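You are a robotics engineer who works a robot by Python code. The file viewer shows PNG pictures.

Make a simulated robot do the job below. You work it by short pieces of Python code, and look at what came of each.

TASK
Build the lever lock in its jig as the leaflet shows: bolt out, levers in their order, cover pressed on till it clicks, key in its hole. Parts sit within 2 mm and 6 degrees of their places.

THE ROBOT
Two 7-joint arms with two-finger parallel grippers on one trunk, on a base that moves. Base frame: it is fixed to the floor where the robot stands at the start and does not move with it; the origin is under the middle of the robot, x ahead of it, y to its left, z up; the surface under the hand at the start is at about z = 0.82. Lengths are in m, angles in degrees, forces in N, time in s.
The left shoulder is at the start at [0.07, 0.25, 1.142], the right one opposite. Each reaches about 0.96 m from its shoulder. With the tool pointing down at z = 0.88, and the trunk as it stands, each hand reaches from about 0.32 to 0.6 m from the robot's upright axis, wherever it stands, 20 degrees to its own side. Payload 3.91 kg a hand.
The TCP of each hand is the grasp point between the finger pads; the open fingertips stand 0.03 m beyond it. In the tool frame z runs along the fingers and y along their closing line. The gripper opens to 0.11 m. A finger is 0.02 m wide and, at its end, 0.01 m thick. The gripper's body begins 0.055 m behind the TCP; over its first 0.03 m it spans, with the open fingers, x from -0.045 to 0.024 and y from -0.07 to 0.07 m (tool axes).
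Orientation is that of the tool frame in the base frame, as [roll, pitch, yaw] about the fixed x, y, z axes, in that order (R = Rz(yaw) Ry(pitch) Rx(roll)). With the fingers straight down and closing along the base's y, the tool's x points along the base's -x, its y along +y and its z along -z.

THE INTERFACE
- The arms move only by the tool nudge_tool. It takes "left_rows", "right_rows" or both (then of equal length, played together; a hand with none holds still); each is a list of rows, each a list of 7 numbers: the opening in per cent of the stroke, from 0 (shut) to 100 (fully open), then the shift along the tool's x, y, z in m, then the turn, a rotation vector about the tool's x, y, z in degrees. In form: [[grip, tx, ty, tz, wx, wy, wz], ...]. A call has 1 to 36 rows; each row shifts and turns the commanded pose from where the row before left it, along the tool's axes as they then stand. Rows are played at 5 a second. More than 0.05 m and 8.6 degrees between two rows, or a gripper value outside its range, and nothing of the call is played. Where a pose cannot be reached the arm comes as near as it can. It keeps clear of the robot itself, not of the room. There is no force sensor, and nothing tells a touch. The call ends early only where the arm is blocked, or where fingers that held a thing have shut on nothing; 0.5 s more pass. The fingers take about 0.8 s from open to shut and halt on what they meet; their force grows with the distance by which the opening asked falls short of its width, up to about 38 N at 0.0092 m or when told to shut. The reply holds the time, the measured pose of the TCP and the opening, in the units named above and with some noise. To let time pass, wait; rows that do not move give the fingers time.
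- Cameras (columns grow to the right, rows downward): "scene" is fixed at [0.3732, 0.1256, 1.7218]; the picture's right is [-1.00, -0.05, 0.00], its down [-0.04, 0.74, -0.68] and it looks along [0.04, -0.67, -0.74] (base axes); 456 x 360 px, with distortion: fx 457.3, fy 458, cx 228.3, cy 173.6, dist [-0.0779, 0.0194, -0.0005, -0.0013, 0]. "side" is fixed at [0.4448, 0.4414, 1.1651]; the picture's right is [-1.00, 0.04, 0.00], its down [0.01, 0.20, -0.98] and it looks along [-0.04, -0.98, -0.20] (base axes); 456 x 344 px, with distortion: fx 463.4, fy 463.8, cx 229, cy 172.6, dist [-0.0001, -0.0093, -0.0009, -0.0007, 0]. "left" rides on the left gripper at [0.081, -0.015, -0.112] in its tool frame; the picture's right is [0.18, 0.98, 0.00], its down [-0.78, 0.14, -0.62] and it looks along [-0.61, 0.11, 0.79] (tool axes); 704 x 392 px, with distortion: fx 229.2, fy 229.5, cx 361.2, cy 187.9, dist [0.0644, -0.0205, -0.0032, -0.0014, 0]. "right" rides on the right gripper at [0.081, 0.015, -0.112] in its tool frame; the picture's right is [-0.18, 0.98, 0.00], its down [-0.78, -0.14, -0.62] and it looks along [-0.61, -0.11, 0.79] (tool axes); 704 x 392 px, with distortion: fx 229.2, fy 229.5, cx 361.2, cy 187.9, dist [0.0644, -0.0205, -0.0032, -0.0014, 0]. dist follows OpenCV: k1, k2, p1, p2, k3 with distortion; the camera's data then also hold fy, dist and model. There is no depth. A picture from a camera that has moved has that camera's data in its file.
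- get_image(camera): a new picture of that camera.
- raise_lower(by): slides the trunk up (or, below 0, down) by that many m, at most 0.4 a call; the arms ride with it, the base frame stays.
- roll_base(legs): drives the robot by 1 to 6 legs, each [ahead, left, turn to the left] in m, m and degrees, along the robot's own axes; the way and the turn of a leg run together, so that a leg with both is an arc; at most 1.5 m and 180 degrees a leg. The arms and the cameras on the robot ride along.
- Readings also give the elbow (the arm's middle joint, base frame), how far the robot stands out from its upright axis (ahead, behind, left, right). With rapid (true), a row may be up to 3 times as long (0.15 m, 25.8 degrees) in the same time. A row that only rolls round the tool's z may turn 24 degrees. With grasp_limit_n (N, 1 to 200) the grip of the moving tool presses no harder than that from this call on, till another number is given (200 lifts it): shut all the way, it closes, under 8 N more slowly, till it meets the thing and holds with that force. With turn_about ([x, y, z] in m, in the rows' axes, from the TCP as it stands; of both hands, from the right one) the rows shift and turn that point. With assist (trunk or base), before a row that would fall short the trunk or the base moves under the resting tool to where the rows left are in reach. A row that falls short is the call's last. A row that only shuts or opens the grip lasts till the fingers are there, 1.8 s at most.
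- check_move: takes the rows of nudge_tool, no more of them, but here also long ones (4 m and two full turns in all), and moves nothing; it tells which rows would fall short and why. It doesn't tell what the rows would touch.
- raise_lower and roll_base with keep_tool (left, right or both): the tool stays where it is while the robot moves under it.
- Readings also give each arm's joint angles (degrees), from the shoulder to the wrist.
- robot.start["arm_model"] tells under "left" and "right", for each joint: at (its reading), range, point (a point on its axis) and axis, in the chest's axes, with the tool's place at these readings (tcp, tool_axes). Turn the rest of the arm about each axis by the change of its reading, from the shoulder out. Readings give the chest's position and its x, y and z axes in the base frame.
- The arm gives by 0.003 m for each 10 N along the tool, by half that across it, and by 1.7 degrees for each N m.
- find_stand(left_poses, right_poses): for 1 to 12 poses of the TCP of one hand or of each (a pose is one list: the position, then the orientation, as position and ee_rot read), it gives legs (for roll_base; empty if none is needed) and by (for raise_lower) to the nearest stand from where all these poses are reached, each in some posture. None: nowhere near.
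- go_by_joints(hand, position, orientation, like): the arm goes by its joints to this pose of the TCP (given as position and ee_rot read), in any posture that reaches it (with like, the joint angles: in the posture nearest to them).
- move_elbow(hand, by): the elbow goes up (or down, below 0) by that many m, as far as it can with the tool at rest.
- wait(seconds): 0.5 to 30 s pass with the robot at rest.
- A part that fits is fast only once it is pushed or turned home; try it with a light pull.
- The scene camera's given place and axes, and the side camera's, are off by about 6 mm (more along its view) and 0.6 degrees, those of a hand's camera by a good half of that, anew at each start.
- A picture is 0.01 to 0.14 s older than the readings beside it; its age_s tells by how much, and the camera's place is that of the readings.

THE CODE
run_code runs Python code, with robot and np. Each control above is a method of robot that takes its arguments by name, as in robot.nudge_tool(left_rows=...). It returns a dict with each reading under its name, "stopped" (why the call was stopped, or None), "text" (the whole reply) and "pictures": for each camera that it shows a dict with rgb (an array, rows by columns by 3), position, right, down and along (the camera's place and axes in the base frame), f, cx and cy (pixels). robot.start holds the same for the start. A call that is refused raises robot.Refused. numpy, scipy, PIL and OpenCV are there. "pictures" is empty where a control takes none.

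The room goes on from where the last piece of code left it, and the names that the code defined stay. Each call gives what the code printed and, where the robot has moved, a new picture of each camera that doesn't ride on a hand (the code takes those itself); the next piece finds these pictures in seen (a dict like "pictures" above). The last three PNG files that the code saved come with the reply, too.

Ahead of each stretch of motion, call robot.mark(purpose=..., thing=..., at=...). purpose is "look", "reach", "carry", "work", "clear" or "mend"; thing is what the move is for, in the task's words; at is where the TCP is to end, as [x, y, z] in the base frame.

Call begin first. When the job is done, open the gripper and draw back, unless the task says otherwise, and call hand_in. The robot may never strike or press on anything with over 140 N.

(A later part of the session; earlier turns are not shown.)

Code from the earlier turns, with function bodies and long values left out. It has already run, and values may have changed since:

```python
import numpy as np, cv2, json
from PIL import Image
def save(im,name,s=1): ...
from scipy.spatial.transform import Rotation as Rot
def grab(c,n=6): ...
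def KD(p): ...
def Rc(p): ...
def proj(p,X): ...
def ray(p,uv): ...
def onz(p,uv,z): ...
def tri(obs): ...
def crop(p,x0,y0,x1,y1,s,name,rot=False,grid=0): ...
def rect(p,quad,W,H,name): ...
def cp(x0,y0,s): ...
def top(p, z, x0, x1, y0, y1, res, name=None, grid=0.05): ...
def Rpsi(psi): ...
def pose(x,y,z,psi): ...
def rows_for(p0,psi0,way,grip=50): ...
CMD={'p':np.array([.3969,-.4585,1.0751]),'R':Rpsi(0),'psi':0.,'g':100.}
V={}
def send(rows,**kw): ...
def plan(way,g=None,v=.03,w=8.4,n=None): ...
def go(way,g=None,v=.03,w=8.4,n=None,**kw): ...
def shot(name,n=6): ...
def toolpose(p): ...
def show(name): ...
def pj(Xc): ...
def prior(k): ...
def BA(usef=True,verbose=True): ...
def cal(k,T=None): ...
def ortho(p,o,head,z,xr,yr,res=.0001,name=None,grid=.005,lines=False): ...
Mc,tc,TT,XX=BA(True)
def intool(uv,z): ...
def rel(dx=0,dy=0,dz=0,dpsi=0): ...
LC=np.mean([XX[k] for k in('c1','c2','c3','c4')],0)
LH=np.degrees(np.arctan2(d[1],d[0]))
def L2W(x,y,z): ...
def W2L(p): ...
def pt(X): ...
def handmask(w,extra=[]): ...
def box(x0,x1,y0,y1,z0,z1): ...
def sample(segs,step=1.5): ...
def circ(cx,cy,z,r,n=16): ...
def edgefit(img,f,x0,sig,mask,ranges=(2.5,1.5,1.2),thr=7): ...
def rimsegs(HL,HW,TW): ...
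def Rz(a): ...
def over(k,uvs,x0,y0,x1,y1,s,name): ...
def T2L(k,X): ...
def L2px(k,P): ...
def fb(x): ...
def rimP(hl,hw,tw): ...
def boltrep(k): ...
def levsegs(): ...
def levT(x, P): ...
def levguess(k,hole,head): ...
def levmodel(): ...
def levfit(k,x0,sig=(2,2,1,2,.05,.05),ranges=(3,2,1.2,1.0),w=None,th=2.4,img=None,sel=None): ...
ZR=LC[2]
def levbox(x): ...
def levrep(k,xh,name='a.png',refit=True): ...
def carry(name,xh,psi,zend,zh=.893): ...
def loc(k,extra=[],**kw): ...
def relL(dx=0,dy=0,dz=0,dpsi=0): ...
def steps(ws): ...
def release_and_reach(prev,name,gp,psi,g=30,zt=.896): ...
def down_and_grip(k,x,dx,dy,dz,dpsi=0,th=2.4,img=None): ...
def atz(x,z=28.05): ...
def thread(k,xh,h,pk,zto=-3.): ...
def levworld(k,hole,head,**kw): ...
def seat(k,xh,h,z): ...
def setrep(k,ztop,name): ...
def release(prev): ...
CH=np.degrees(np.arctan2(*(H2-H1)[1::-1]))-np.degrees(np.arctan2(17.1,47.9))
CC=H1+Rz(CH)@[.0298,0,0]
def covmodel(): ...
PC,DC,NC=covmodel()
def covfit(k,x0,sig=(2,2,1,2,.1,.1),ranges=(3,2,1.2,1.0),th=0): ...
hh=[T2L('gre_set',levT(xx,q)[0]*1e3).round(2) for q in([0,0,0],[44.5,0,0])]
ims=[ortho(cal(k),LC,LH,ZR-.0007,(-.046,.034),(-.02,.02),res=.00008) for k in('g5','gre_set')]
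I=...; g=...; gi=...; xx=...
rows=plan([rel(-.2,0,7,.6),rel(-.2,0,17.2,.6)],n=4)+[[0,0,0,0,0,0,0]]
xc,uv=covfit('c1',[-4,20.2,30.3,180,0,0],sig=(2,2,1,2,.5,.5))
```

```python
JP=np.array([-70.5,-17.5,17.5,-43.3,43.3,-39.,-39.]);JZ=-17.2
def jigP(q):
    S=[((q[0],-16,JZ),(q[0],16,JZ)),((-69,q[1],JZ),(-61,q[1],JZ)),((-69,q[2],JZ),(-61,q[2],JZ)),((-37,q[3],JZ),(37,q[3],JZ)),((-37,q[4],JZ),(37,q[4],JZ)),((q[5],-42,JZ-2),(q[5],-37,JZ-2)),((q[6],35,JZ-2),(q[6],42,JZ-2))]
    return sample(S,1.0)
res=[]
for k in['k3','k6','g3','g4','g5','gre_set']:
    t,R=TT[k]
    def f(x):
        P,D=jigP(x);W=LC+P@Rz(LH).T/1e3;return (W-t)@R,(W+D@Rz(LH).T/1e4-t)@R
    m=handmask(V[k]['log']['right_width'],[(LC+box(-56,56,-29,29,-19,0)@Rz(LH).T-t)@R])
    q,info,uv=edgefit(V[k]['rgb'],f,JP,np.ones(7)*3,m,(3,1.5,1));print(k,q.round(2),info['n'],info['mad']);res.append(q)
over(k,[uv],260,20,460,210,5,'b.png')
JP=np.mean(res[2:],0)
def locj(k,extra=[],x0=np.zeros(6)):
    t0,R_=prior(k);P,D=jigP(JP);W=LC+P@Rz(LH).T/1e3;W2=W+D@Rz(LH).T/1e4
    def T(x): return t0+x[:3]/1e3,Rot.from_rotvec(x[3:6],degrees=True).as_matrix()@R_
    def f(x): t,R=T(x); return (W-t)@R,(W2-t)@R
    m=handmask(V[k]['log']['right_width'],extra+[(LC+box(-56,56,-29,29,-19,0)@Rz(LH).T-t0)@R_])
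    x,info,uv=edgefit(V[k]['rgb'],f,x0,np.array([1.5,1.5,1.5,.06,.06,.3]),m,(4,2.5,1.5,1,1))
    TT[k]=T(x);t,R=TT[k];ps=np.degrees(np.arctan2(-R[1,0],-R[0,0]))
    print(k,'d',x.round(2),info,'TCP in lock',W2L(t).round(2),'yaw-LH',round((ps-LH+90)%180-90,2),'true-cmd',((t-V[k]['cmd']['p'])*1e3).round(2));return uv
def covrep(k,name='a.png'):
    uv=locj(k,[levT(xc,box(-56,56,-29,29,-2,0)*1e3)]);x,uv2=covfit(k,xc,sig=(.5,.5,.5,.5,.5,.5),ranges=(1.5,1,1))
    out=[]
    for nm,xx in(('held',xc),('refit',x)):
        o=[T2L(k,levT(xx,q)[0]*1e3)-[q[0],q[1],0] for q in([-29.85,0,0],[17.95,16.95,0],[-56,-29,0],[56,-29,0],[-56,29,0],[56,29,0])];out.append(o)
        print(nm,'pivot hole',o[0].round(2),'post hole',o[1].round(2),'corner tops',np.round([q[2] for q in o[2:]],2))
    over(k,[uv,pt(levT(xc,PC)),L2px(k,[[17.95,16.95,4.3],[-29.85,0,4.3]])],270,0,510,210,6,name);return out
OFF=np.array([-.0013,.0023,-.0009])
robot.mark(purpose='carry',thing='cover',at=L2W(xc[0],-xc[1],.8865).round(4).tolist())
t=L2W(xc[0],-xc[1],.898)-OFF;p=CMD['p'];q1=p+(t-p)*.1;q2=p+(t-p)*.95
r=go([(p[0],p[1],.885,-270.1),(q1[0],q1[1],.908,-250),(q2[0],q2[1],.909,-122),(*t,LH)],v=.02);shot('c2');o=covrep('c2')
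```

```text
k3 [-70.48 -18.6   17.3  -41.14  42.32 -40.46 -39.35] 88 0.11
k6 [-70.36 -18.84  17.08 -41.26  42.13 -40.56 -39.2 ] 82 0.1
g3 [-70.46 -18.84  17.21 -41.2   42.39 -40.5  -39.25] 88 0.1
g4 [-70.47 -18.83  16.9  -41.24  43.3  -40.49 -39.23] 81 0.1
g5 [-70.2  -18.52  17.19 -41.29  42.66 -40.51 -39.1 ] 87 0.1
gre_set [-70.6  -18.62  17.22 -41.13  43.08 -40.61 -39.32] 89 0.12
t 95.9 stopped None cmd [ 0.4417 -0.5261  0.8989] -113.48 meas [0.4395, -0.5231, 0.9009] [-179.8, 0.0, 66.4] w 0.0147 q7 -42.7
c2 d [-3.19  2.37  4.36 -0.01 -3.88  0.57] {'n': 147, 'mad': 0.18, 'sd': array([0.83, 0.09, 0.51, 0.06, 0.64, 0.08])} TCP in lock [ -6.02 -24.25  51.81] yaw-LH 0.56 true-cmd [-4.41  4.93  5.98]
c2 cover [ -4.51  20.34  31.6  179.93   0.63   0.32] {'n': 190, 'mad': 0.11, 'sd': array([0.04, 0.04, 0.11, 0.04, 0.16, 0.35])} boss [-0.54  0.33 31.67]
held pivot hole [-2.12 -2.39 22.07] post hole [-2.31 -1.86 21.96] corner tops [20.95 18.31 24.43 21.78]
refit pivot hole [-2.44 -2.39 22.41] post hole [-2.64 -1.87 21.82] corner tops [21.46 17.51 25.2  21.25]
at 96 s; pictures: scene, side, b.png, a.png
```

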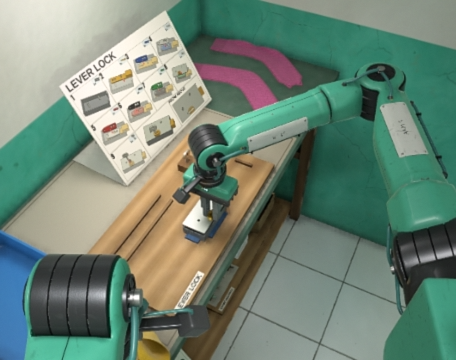

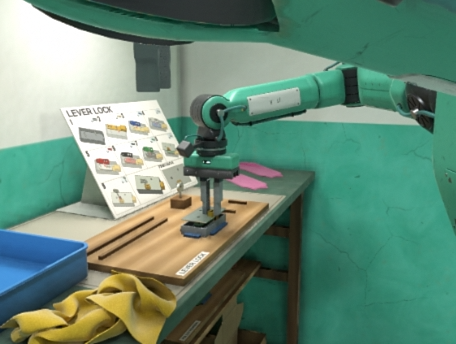

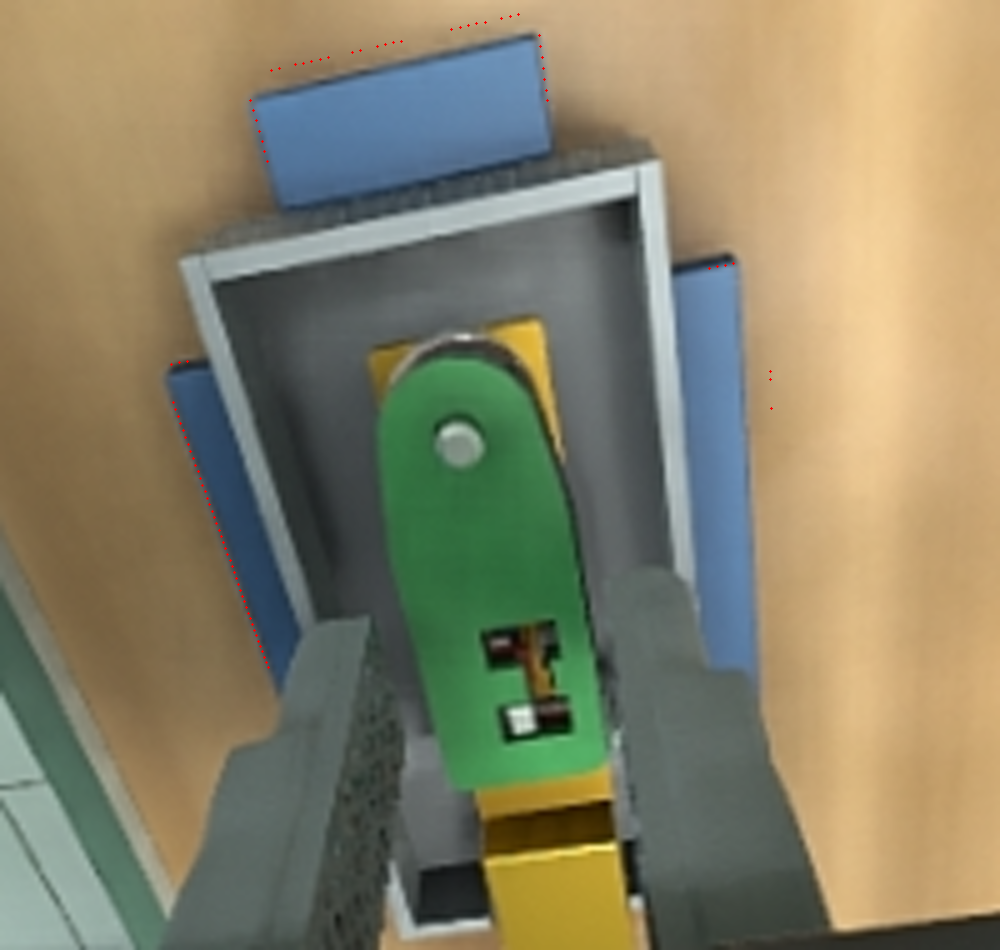

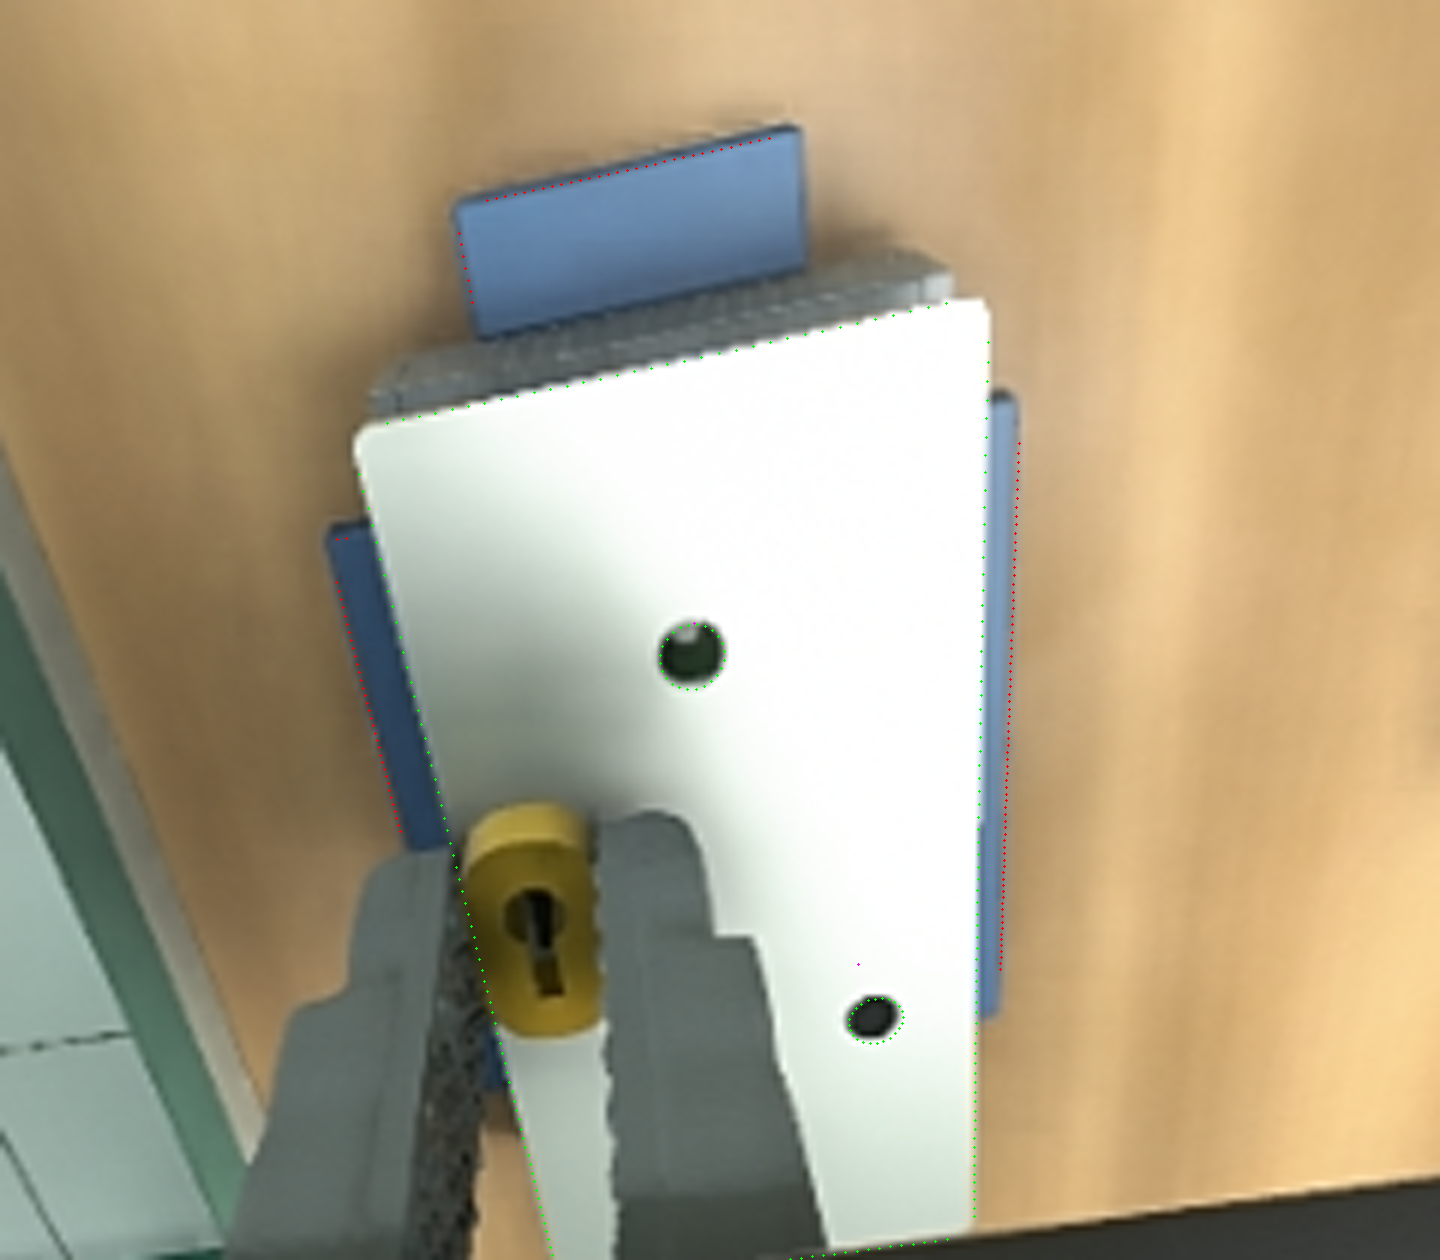

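```python
JP=np.array([-67.8,-18.6,17.2,-41.2,39.6,-40.5,-40.5]);res=[]
for k in['w3','w6','r3','k3','k6','g3','g4','g5','gre_set']:
    t,R=TT[k]
    def f(x):
        P,D=jigP(x);W=LC+P@Rz(LH).T/1e3;return (W-t)@R,(W+D@Rz(LH).T/1e4-t)@R
    m=handmask(V[k]['log']['right_width'],[(LC+box(-56,56,-29,29,-19,0)@Rz(LH).T-t)@R])
    q,info,uv=edgefit(V[k]['rgb'],f,JP,np.ones(7)*3,m,(2.5,1.5,1));print(k,q.round(2),info['n'],info['mad']);res.append(q)
over(k,[uv],260,20,460,210,5,'b.png')
JP=np.mean(res[-4:],0);o=covrep('c2')
```

```text
w3 [-67.85 -18.17  17.68 -40.86  39.92 -40.51 -39.14] 149 0.1
w6 [-67.81 -18.33  17.39 -40.95  40.01 -40.44 -40.34] 146 0.1
r3 [-67.77 -18.25  17.72 -40.83  39.91 -40.49 -40.41] 154 0.1
k3 [-67.98 -18.61  16.77 -41.14  39.65 -40.47 -39.36] 152 0.1
k6 [-68.   -18.85  17.06 -41.26  39.59 -40.54 -40.7 ] 144 0.1
g3 [-67.9  -18.84  17.21 -41.21  39.54 -40.49 -39.24] 153 0.1
g4 [-67.91 -18.84  16.9  -41.24  39.51 -40.5  -40.71] 148 0.09
g5 [-67.93 -18.5   17.18 -41.29  39.61 -40.49 -40.59] 147 0.1
gre_set [-67.93 -18.62  17.22 -41.13  39.62 -40.61 -39.32] 147 0.1
c2 d [-0.49  0.08 -0.32 -0.   -0.01  0.15] {'n': 155, 'mad': 0.1, 'sd': array([0.08, 0.08, 0.12, 0.06, 0.06, 0.05])} TCP in lock [ -5.   -20.86  47.13] yaw-LH 0.1 true-cmd [-1.72  2.65  1.3 ]
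c2 cover [ -4.51  20.34  31.6  179.93   0.63   0.32] {'n': 190, 'mad': 0.11, 'sd': array([0.04, 0.04, 0.11, 0.04, 0.16, 0.35])} boss [-0.54  0.33 31.67]
held pivot hole [-0.12 -0.72 15.41] post hole [-0.18 -0.55 15.51] corner tops [15.4  15.71 15.27 15.59]
refit pivot hole [-0.45 -0.7  15.73] post hole [-0.51 -0.56 15.35] corner tops [15.9  14.91 16.03 15.05]
at 96 s; pictures: b.png, a.png
```

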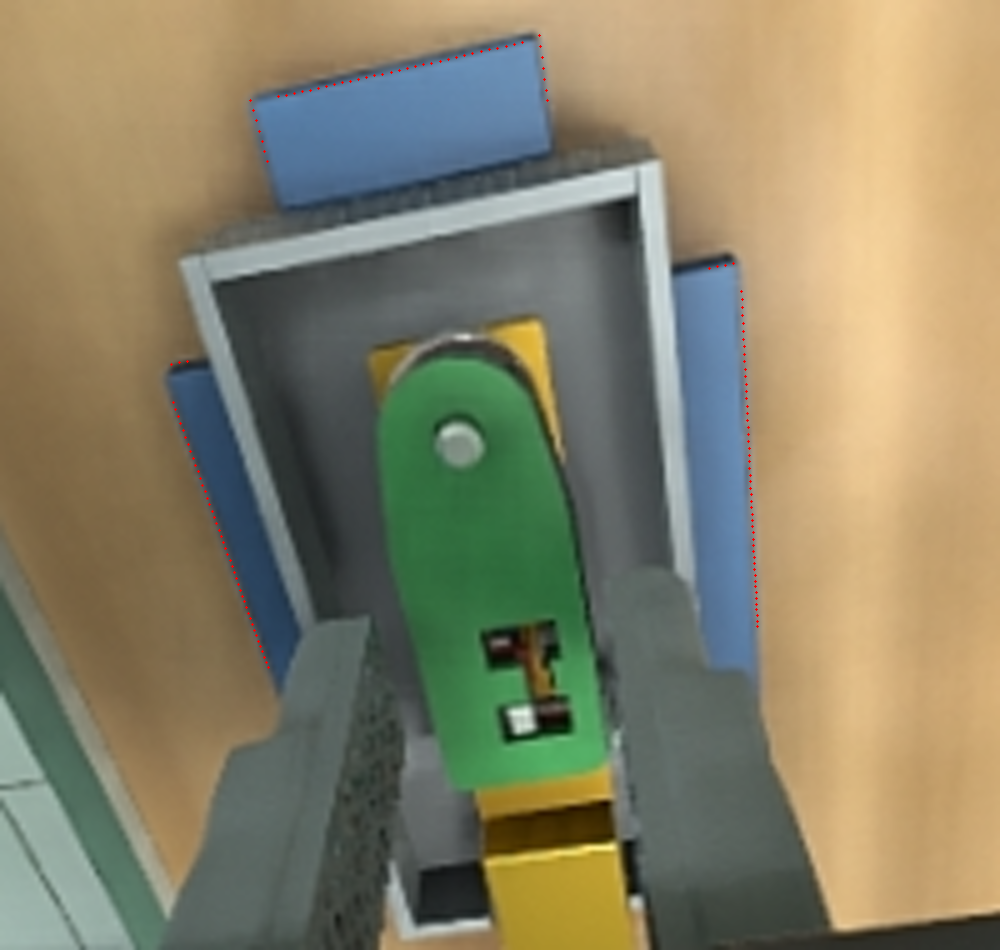

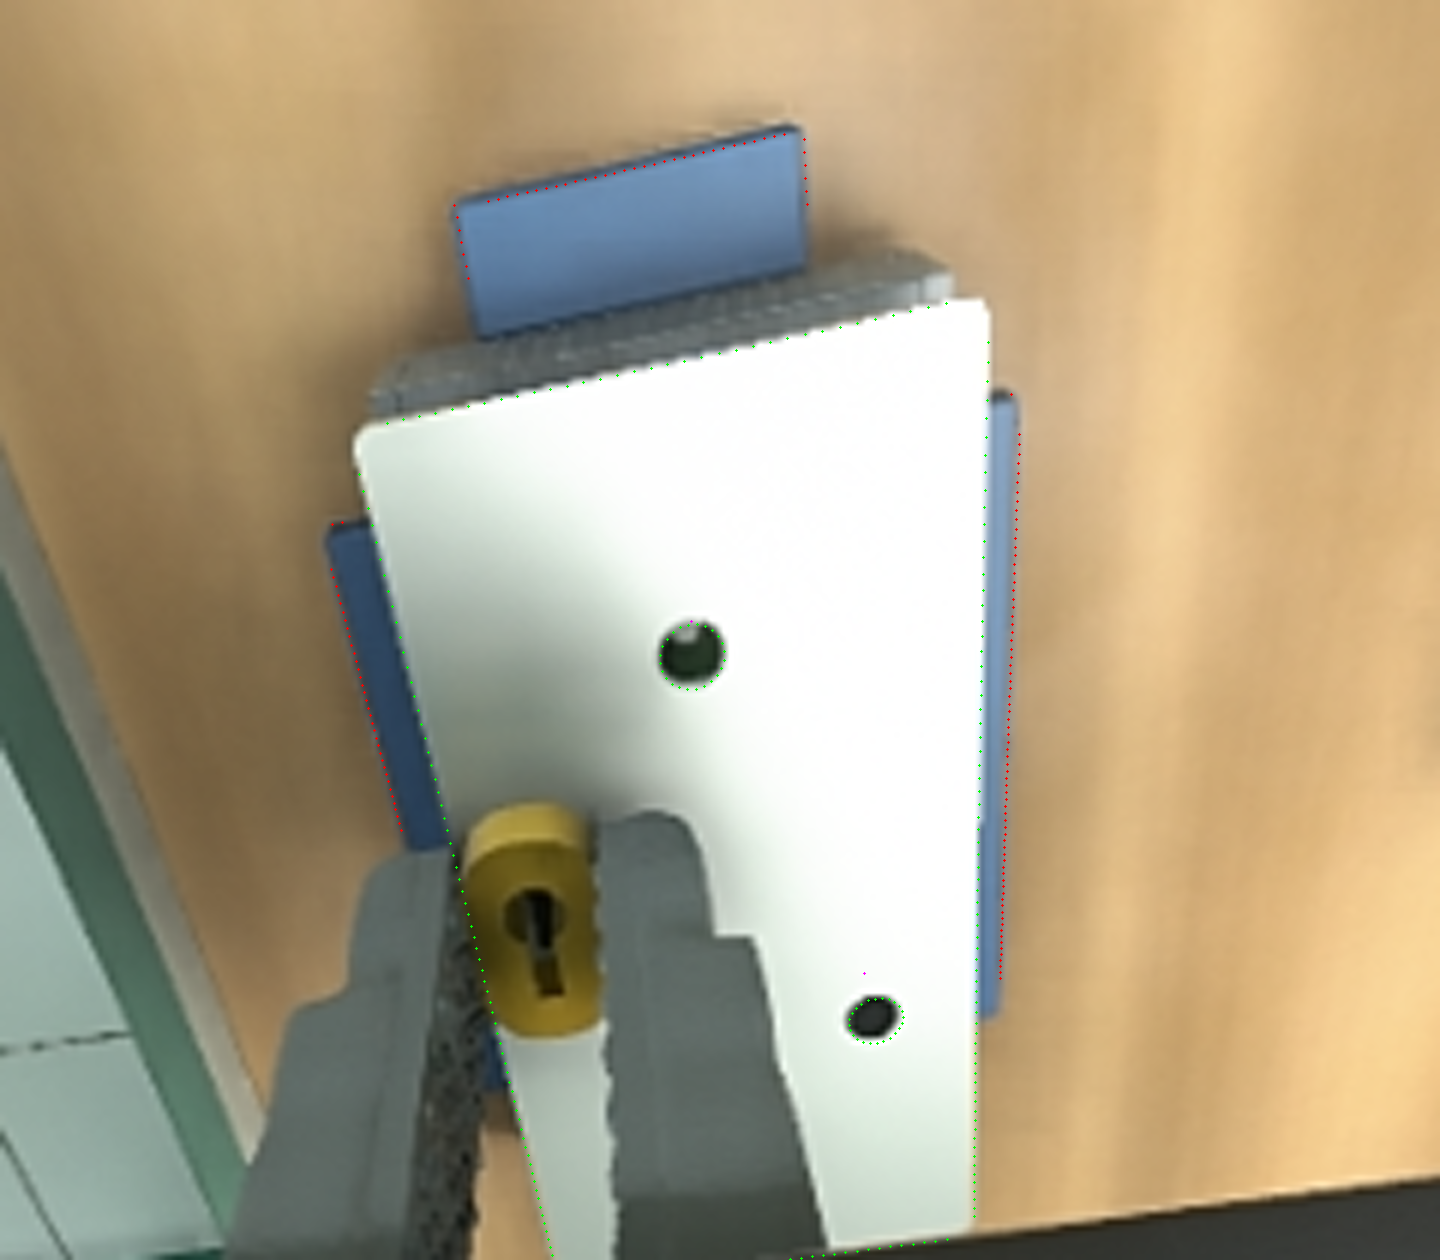

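```python
r=go([relL(.15,.45,-7.3)],n=3);shot('c3');o=covrep('c3')
```

```text
t 96.7 stopped None cmd [ 0.4421 -0.5265  0.8916] -113.48 meas [0.4408, -0.5225, 0.8936] [-179.8, 0.1, 66.2] w 0.0147 q7 -42.5
c3 d [-0.09 -0.9  -0.25  0.   -0.02  0.2 ] {'n': 152, 'mad': 0.1, 'sd': array([0.07, 0.07, 0.12, 0.06, 0.06, 0.05])} TCP in lock [ -5.06 -19.73  39.77] yaw-LH -0.01 true-cmd [-1.01  2.57  1.24]
c3 cover [ -4.56  20.37  31.55 179.94   0.54  -0.11] {'n': 183, 'mad': 0.11, 'sd': array([0.04, 0.04, 0.11, 0.04, 0.17, 0.35])} boss [-0.58  0.37 31.48]
held pivot hole [-0.14  0.37  8.  ] post hole [-0.17  0.46  8.04] corner tops [8.07 8.37 7.79 8.08]
refit pivot hole [-0.43  0.43  8.33] post hole [-0.45  0.47  7.84] corner tops [8.75 7.91 8.3  7.46]
at 97 s; pictures: scene, side, a.png
```

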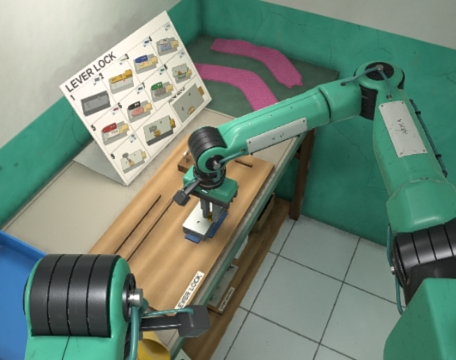

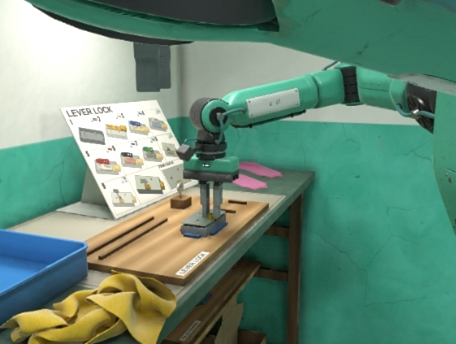

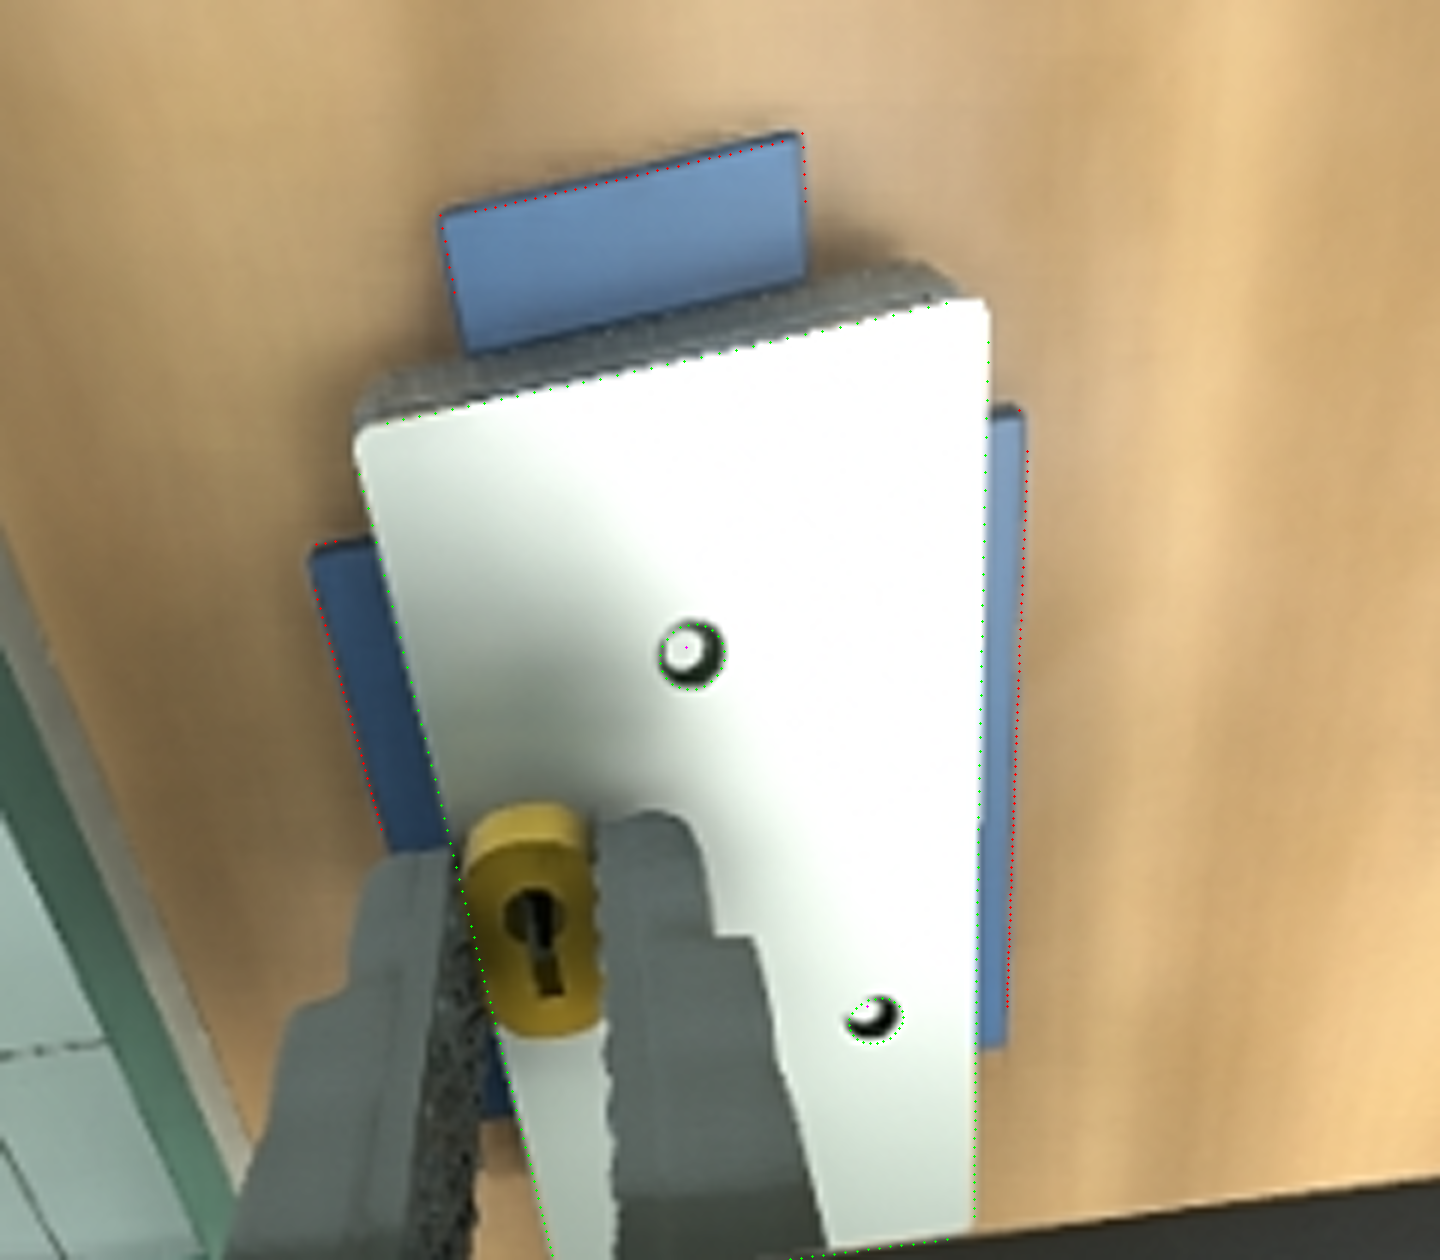

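```python
r=send(steps([relL(.1,-.4,-.7),relL(.1,-.4,-3.3),relL(.1,-.4,-6.3)]));shot('c4');o=covrep('c4')
```

```text
t 97.6 stopped None cmd [ 0.4417 -0.5264  0.8853] -113.48 meas [0.4406, -0.5239, 0.8902] [179.8, 0.2, 66.4] w 0.0147 q7 -42.4
c4 d [-0.41 -0.25 -0.35  0.01 -0.02  0.16] {'n': 150, 'mad': 0.1, 'sd': array([0.07, 0.07, 0.12, 0.06, 0.06, 0.05])} TCP in lock [ -4.75 -20.9   35.7 ] yaw-LH -0.09 true-cmd [-1.79  2.69  3.48]
c4 cover [ -4.56  20.35  31.46 179.97   0.48  -0.04] {'n': 189, 'mad': 0.11, 'sd': array([0.04, 0.04, 0.11, 0.04, 0.16, 0.35])} boss [-0.57  0.35 31.41]
held pivot hole [ 0.18 -0.52  4.09] post hole [ 0.18 -0.5   4.26] corner tops [3.95 4.23 4.11 4.39]
refit pivot hole [-0.1  -0.46  4.49] post hole [-0.08 -0.51  4.19] corner tops [4.62 3.89 4.69 3.96]
at 98 s; pictures: scene, side, a.png
```

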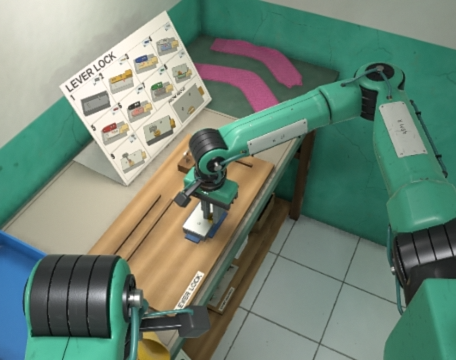

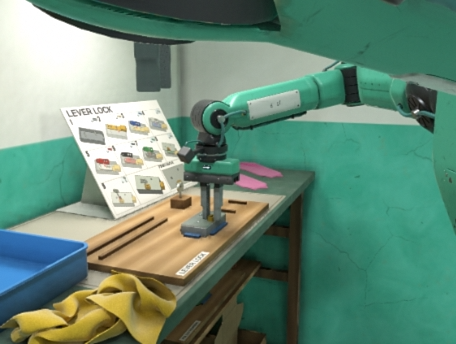

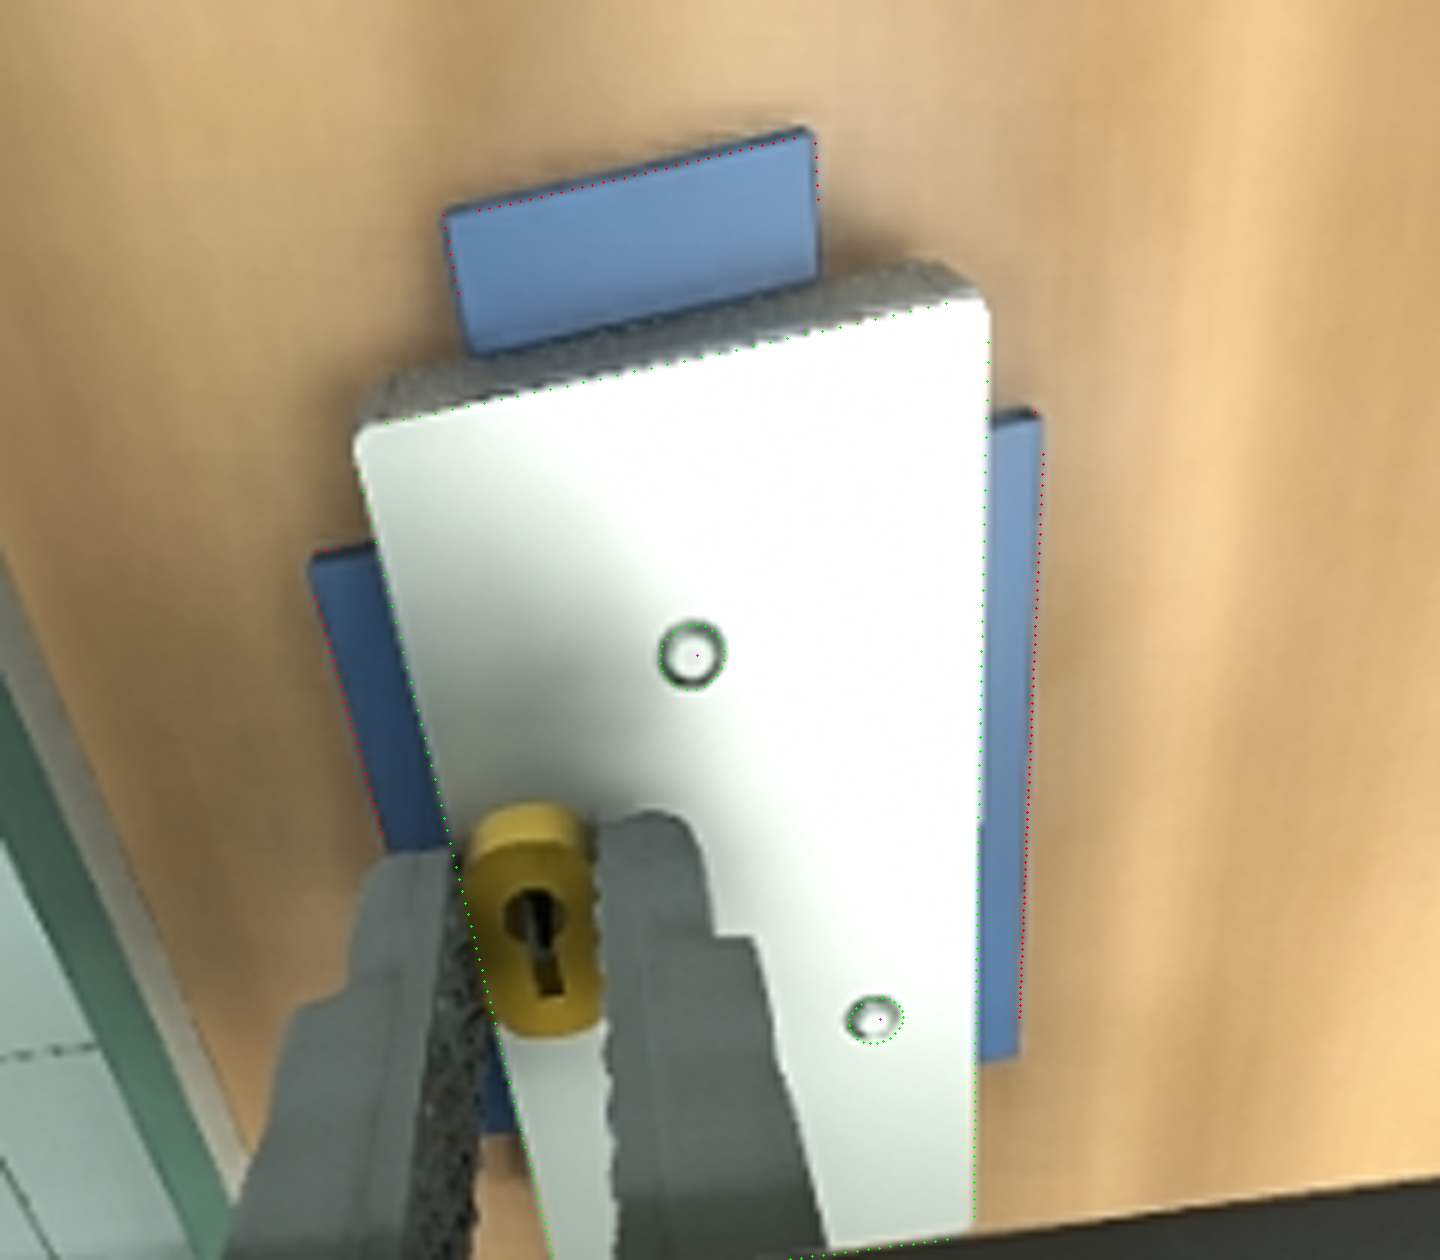

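```python
robot.mark(purpose='work',thing='cover',at=L2W(xc[0],-xc[1],.8865).round(4).tolist())
r=send(steps([relL(0,0,-1.7),relL(0,0,-3.4),relL(0,0,-5)]));shot('c5');o=covrep('c5')
```

```text
t 98.5 stopped None cmd [ 0.4417 -0.5264  0.8803] -113.48 meas [0.4407, -0.5234, 0.8889] [179.8, 0.1, 66.4] w 0.0147 q7 -42.5
c5 d [-1.36 -0.87 -0.49  0.03 -0.02  0.04] {'n': 152, 'mad': 0.1, 'sd': array([0.07, 0.08, 0.12, 0.07, 0.06, 0.05])} TCP in lock [ -5.09 -20.92  34.91] yaw-LH -0.16 true-cmd [-1.68  3.01  7.68]
c5 cover [ -4.59  20.38  31.35 179.97   0.23  -0.31] {'n': 184, 'mad': 0.11, 'sd': array([0.04, 0.04, 0.12, 0.04, 0.17, 0.42])} boss [-0.6   0.37 31.23]
held pivot hole [-0.18 -0.51  3.34] post hole [-0.17 -0.55  3.44] corner tops [3.23 3.34 3.4  3.51]
refit pivot hole [-0.44 -0.43  3.71] post hole [-0.4  -0.54  3.48] corner tops [3.91 3.5  3.7  3.29]
at 99 s; pictures: scene, side, a.png
```

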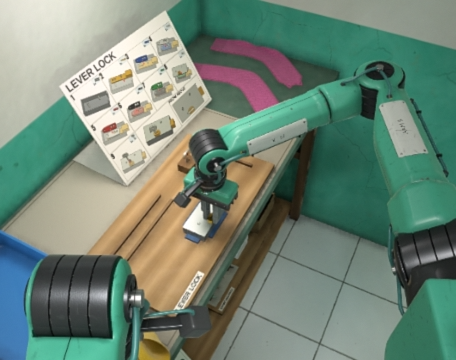

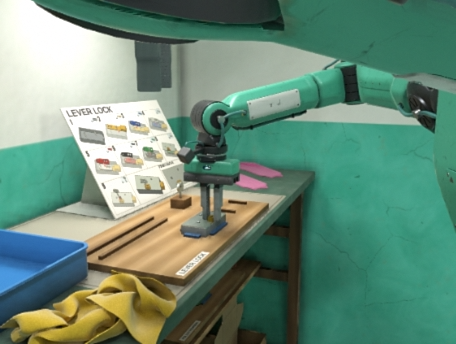

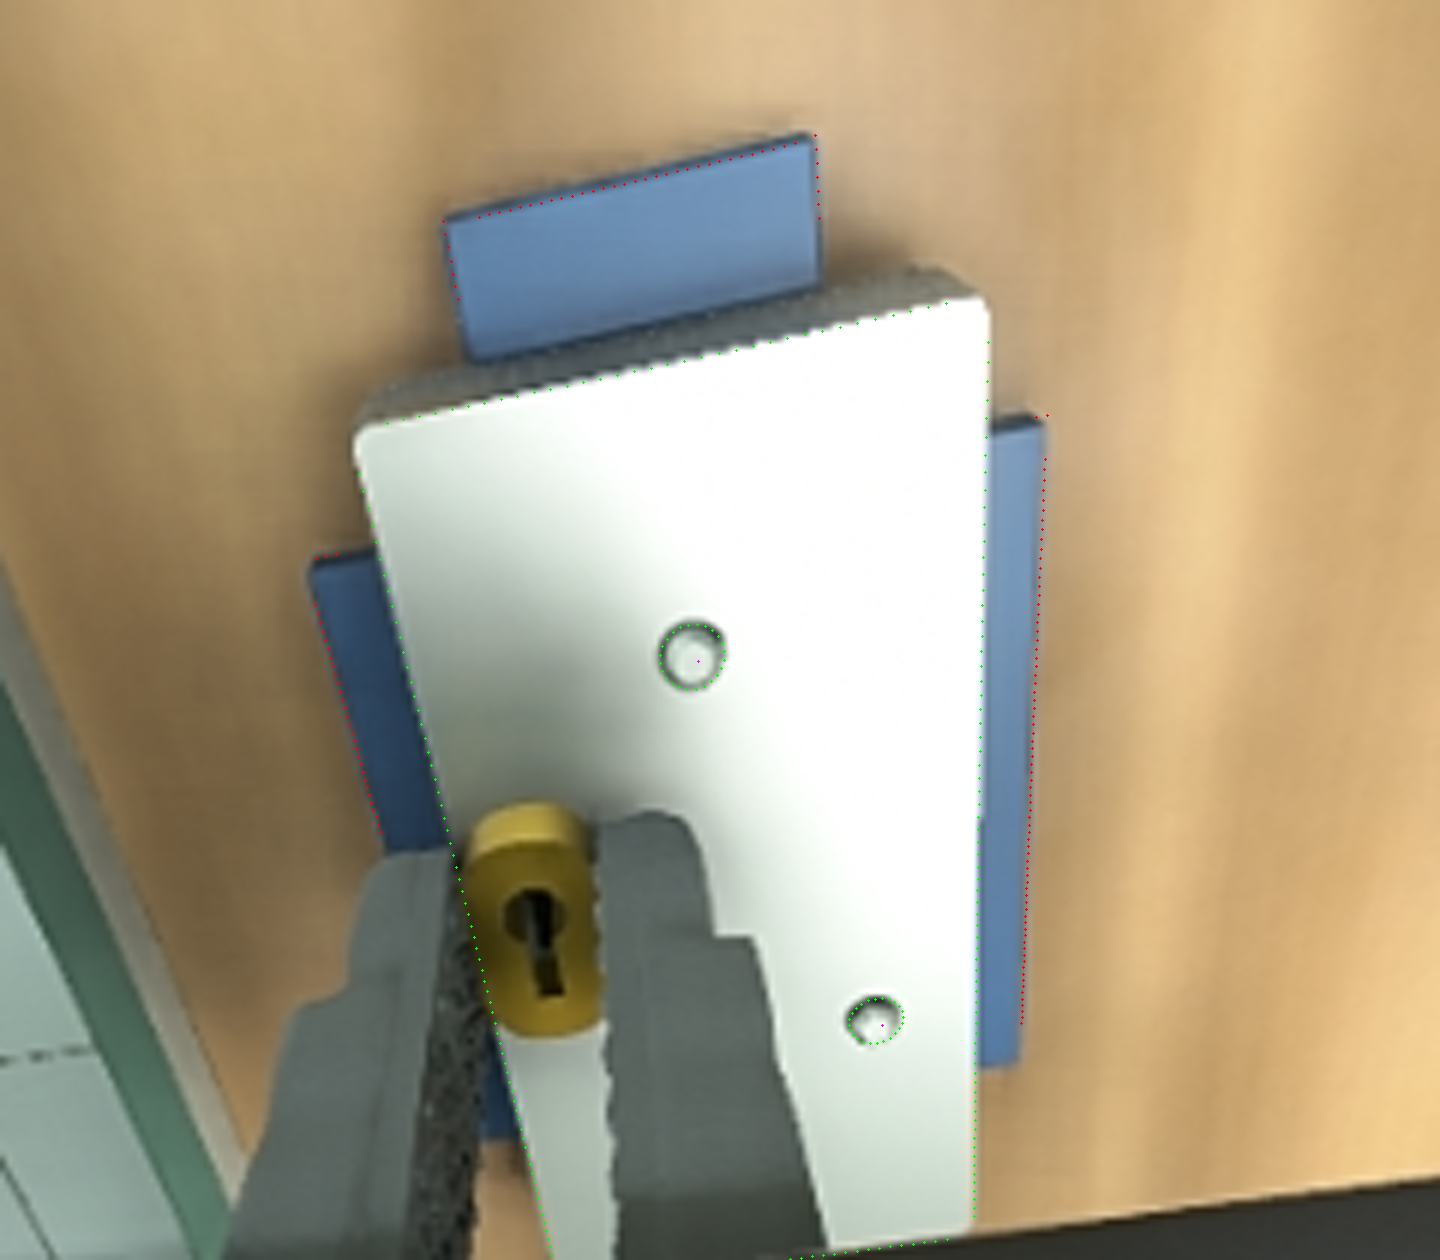

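```python
r=send(steps([relL(0,0,-1.7),relL(0,0,-3.4),relL(0,0,-5)]));shot('c6');o=covrep('c6')
```

```text
t 99.3 stopped None cmd [ 0.4417 -0.5264  0.8753] -113.48 meas [0.4409, -0.5232, 0.8885] [-180.0, 0.3, 66.4] w 0.0147 q7 -42.4
c6 d [-0.68 -0.71 -0.29  0.03 -0.02  0.12] {'n': 151, 'mad': 0.11, 'sd': array([0.07, 0.08, 0.12, 0.07, 0.07, 0.05])} TCP in lock [ -5.29 -20.8   34.51] yaw-LH -0.1 true-cmd [-1.49  3.14 12.28]
c6 cover [ -4.66  20.37  31.32 179.94   0.39  -0.22] {'n': 186, 'mad': 0.11, 'sd': array([0.04, 0.04, 0.12, 0.04, 0.16, 0.4 ])} boss [-0.68  0.36 31.22]
held pivot hole [-0.25 -0.47  2.8 ] post hole [-0.26 -0.46  3.08] corner tops [2.62 3.23 2.69 3.3 ]
refit pivot hole [-0.44 -0.41  3.28] post hole [-0.42 -0.45  3.12] corner tops [3.43 3.21 3.23 3.01]
at 99 s; pictures: scene, side, a.png
```

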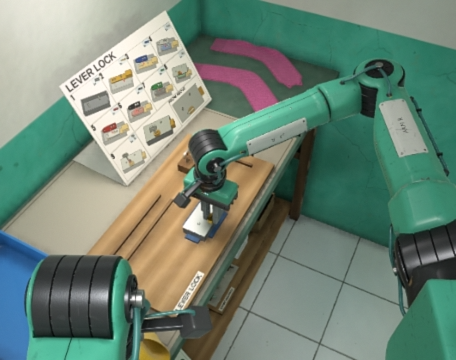

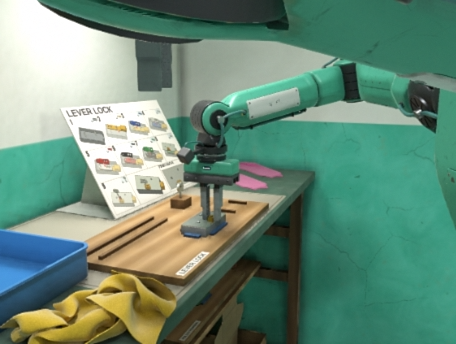

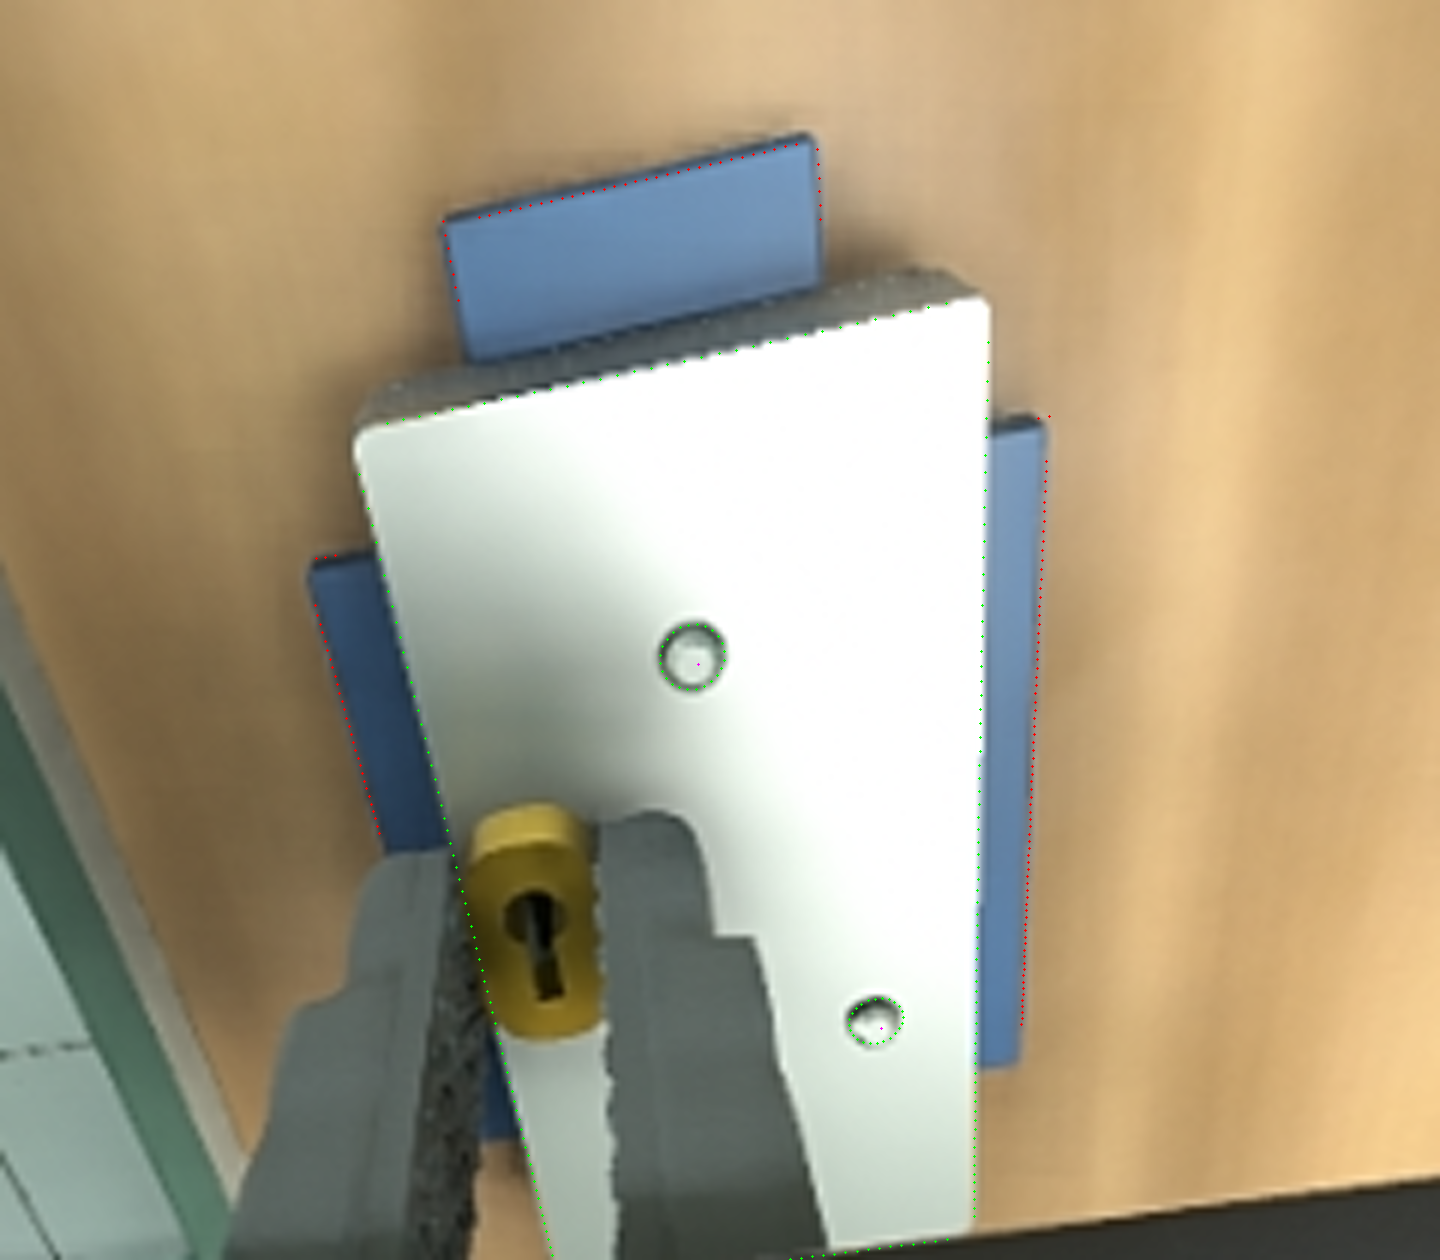

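```python
ims=[ortho(cal(k),CC,CH,.836,(-.07,-.04),(-.02,.035),res=.0001,grid=.002) for k in('r0','r1','r2')]+[ortho(cal('k2'),CC,CH,.836,(.005,.035),(-.033,.022),res=.0001,grid=.002)]
n=min(i.shape[0] for i in ims);Image.fromarray(np.hstack([i[:n] for i in ims])).save('a.png')
for k in('r0','r1','k2'): print(k,(Rz(CH).T@(cal(k)['position']-CC)*1e3).round(0))
SD6=grab('side',12);crop(SD6,170,195,240,245,16,'b.png')
crop(V['g0'],520,170,704,260,8,'c.png')
```

```text
r0 [-359.  -15.  152.]
r1 [-359.  -16.  138.]
k2 [ 15. -93. 138.]
at 99 s; pictures: a.png, b.png, c.png
```

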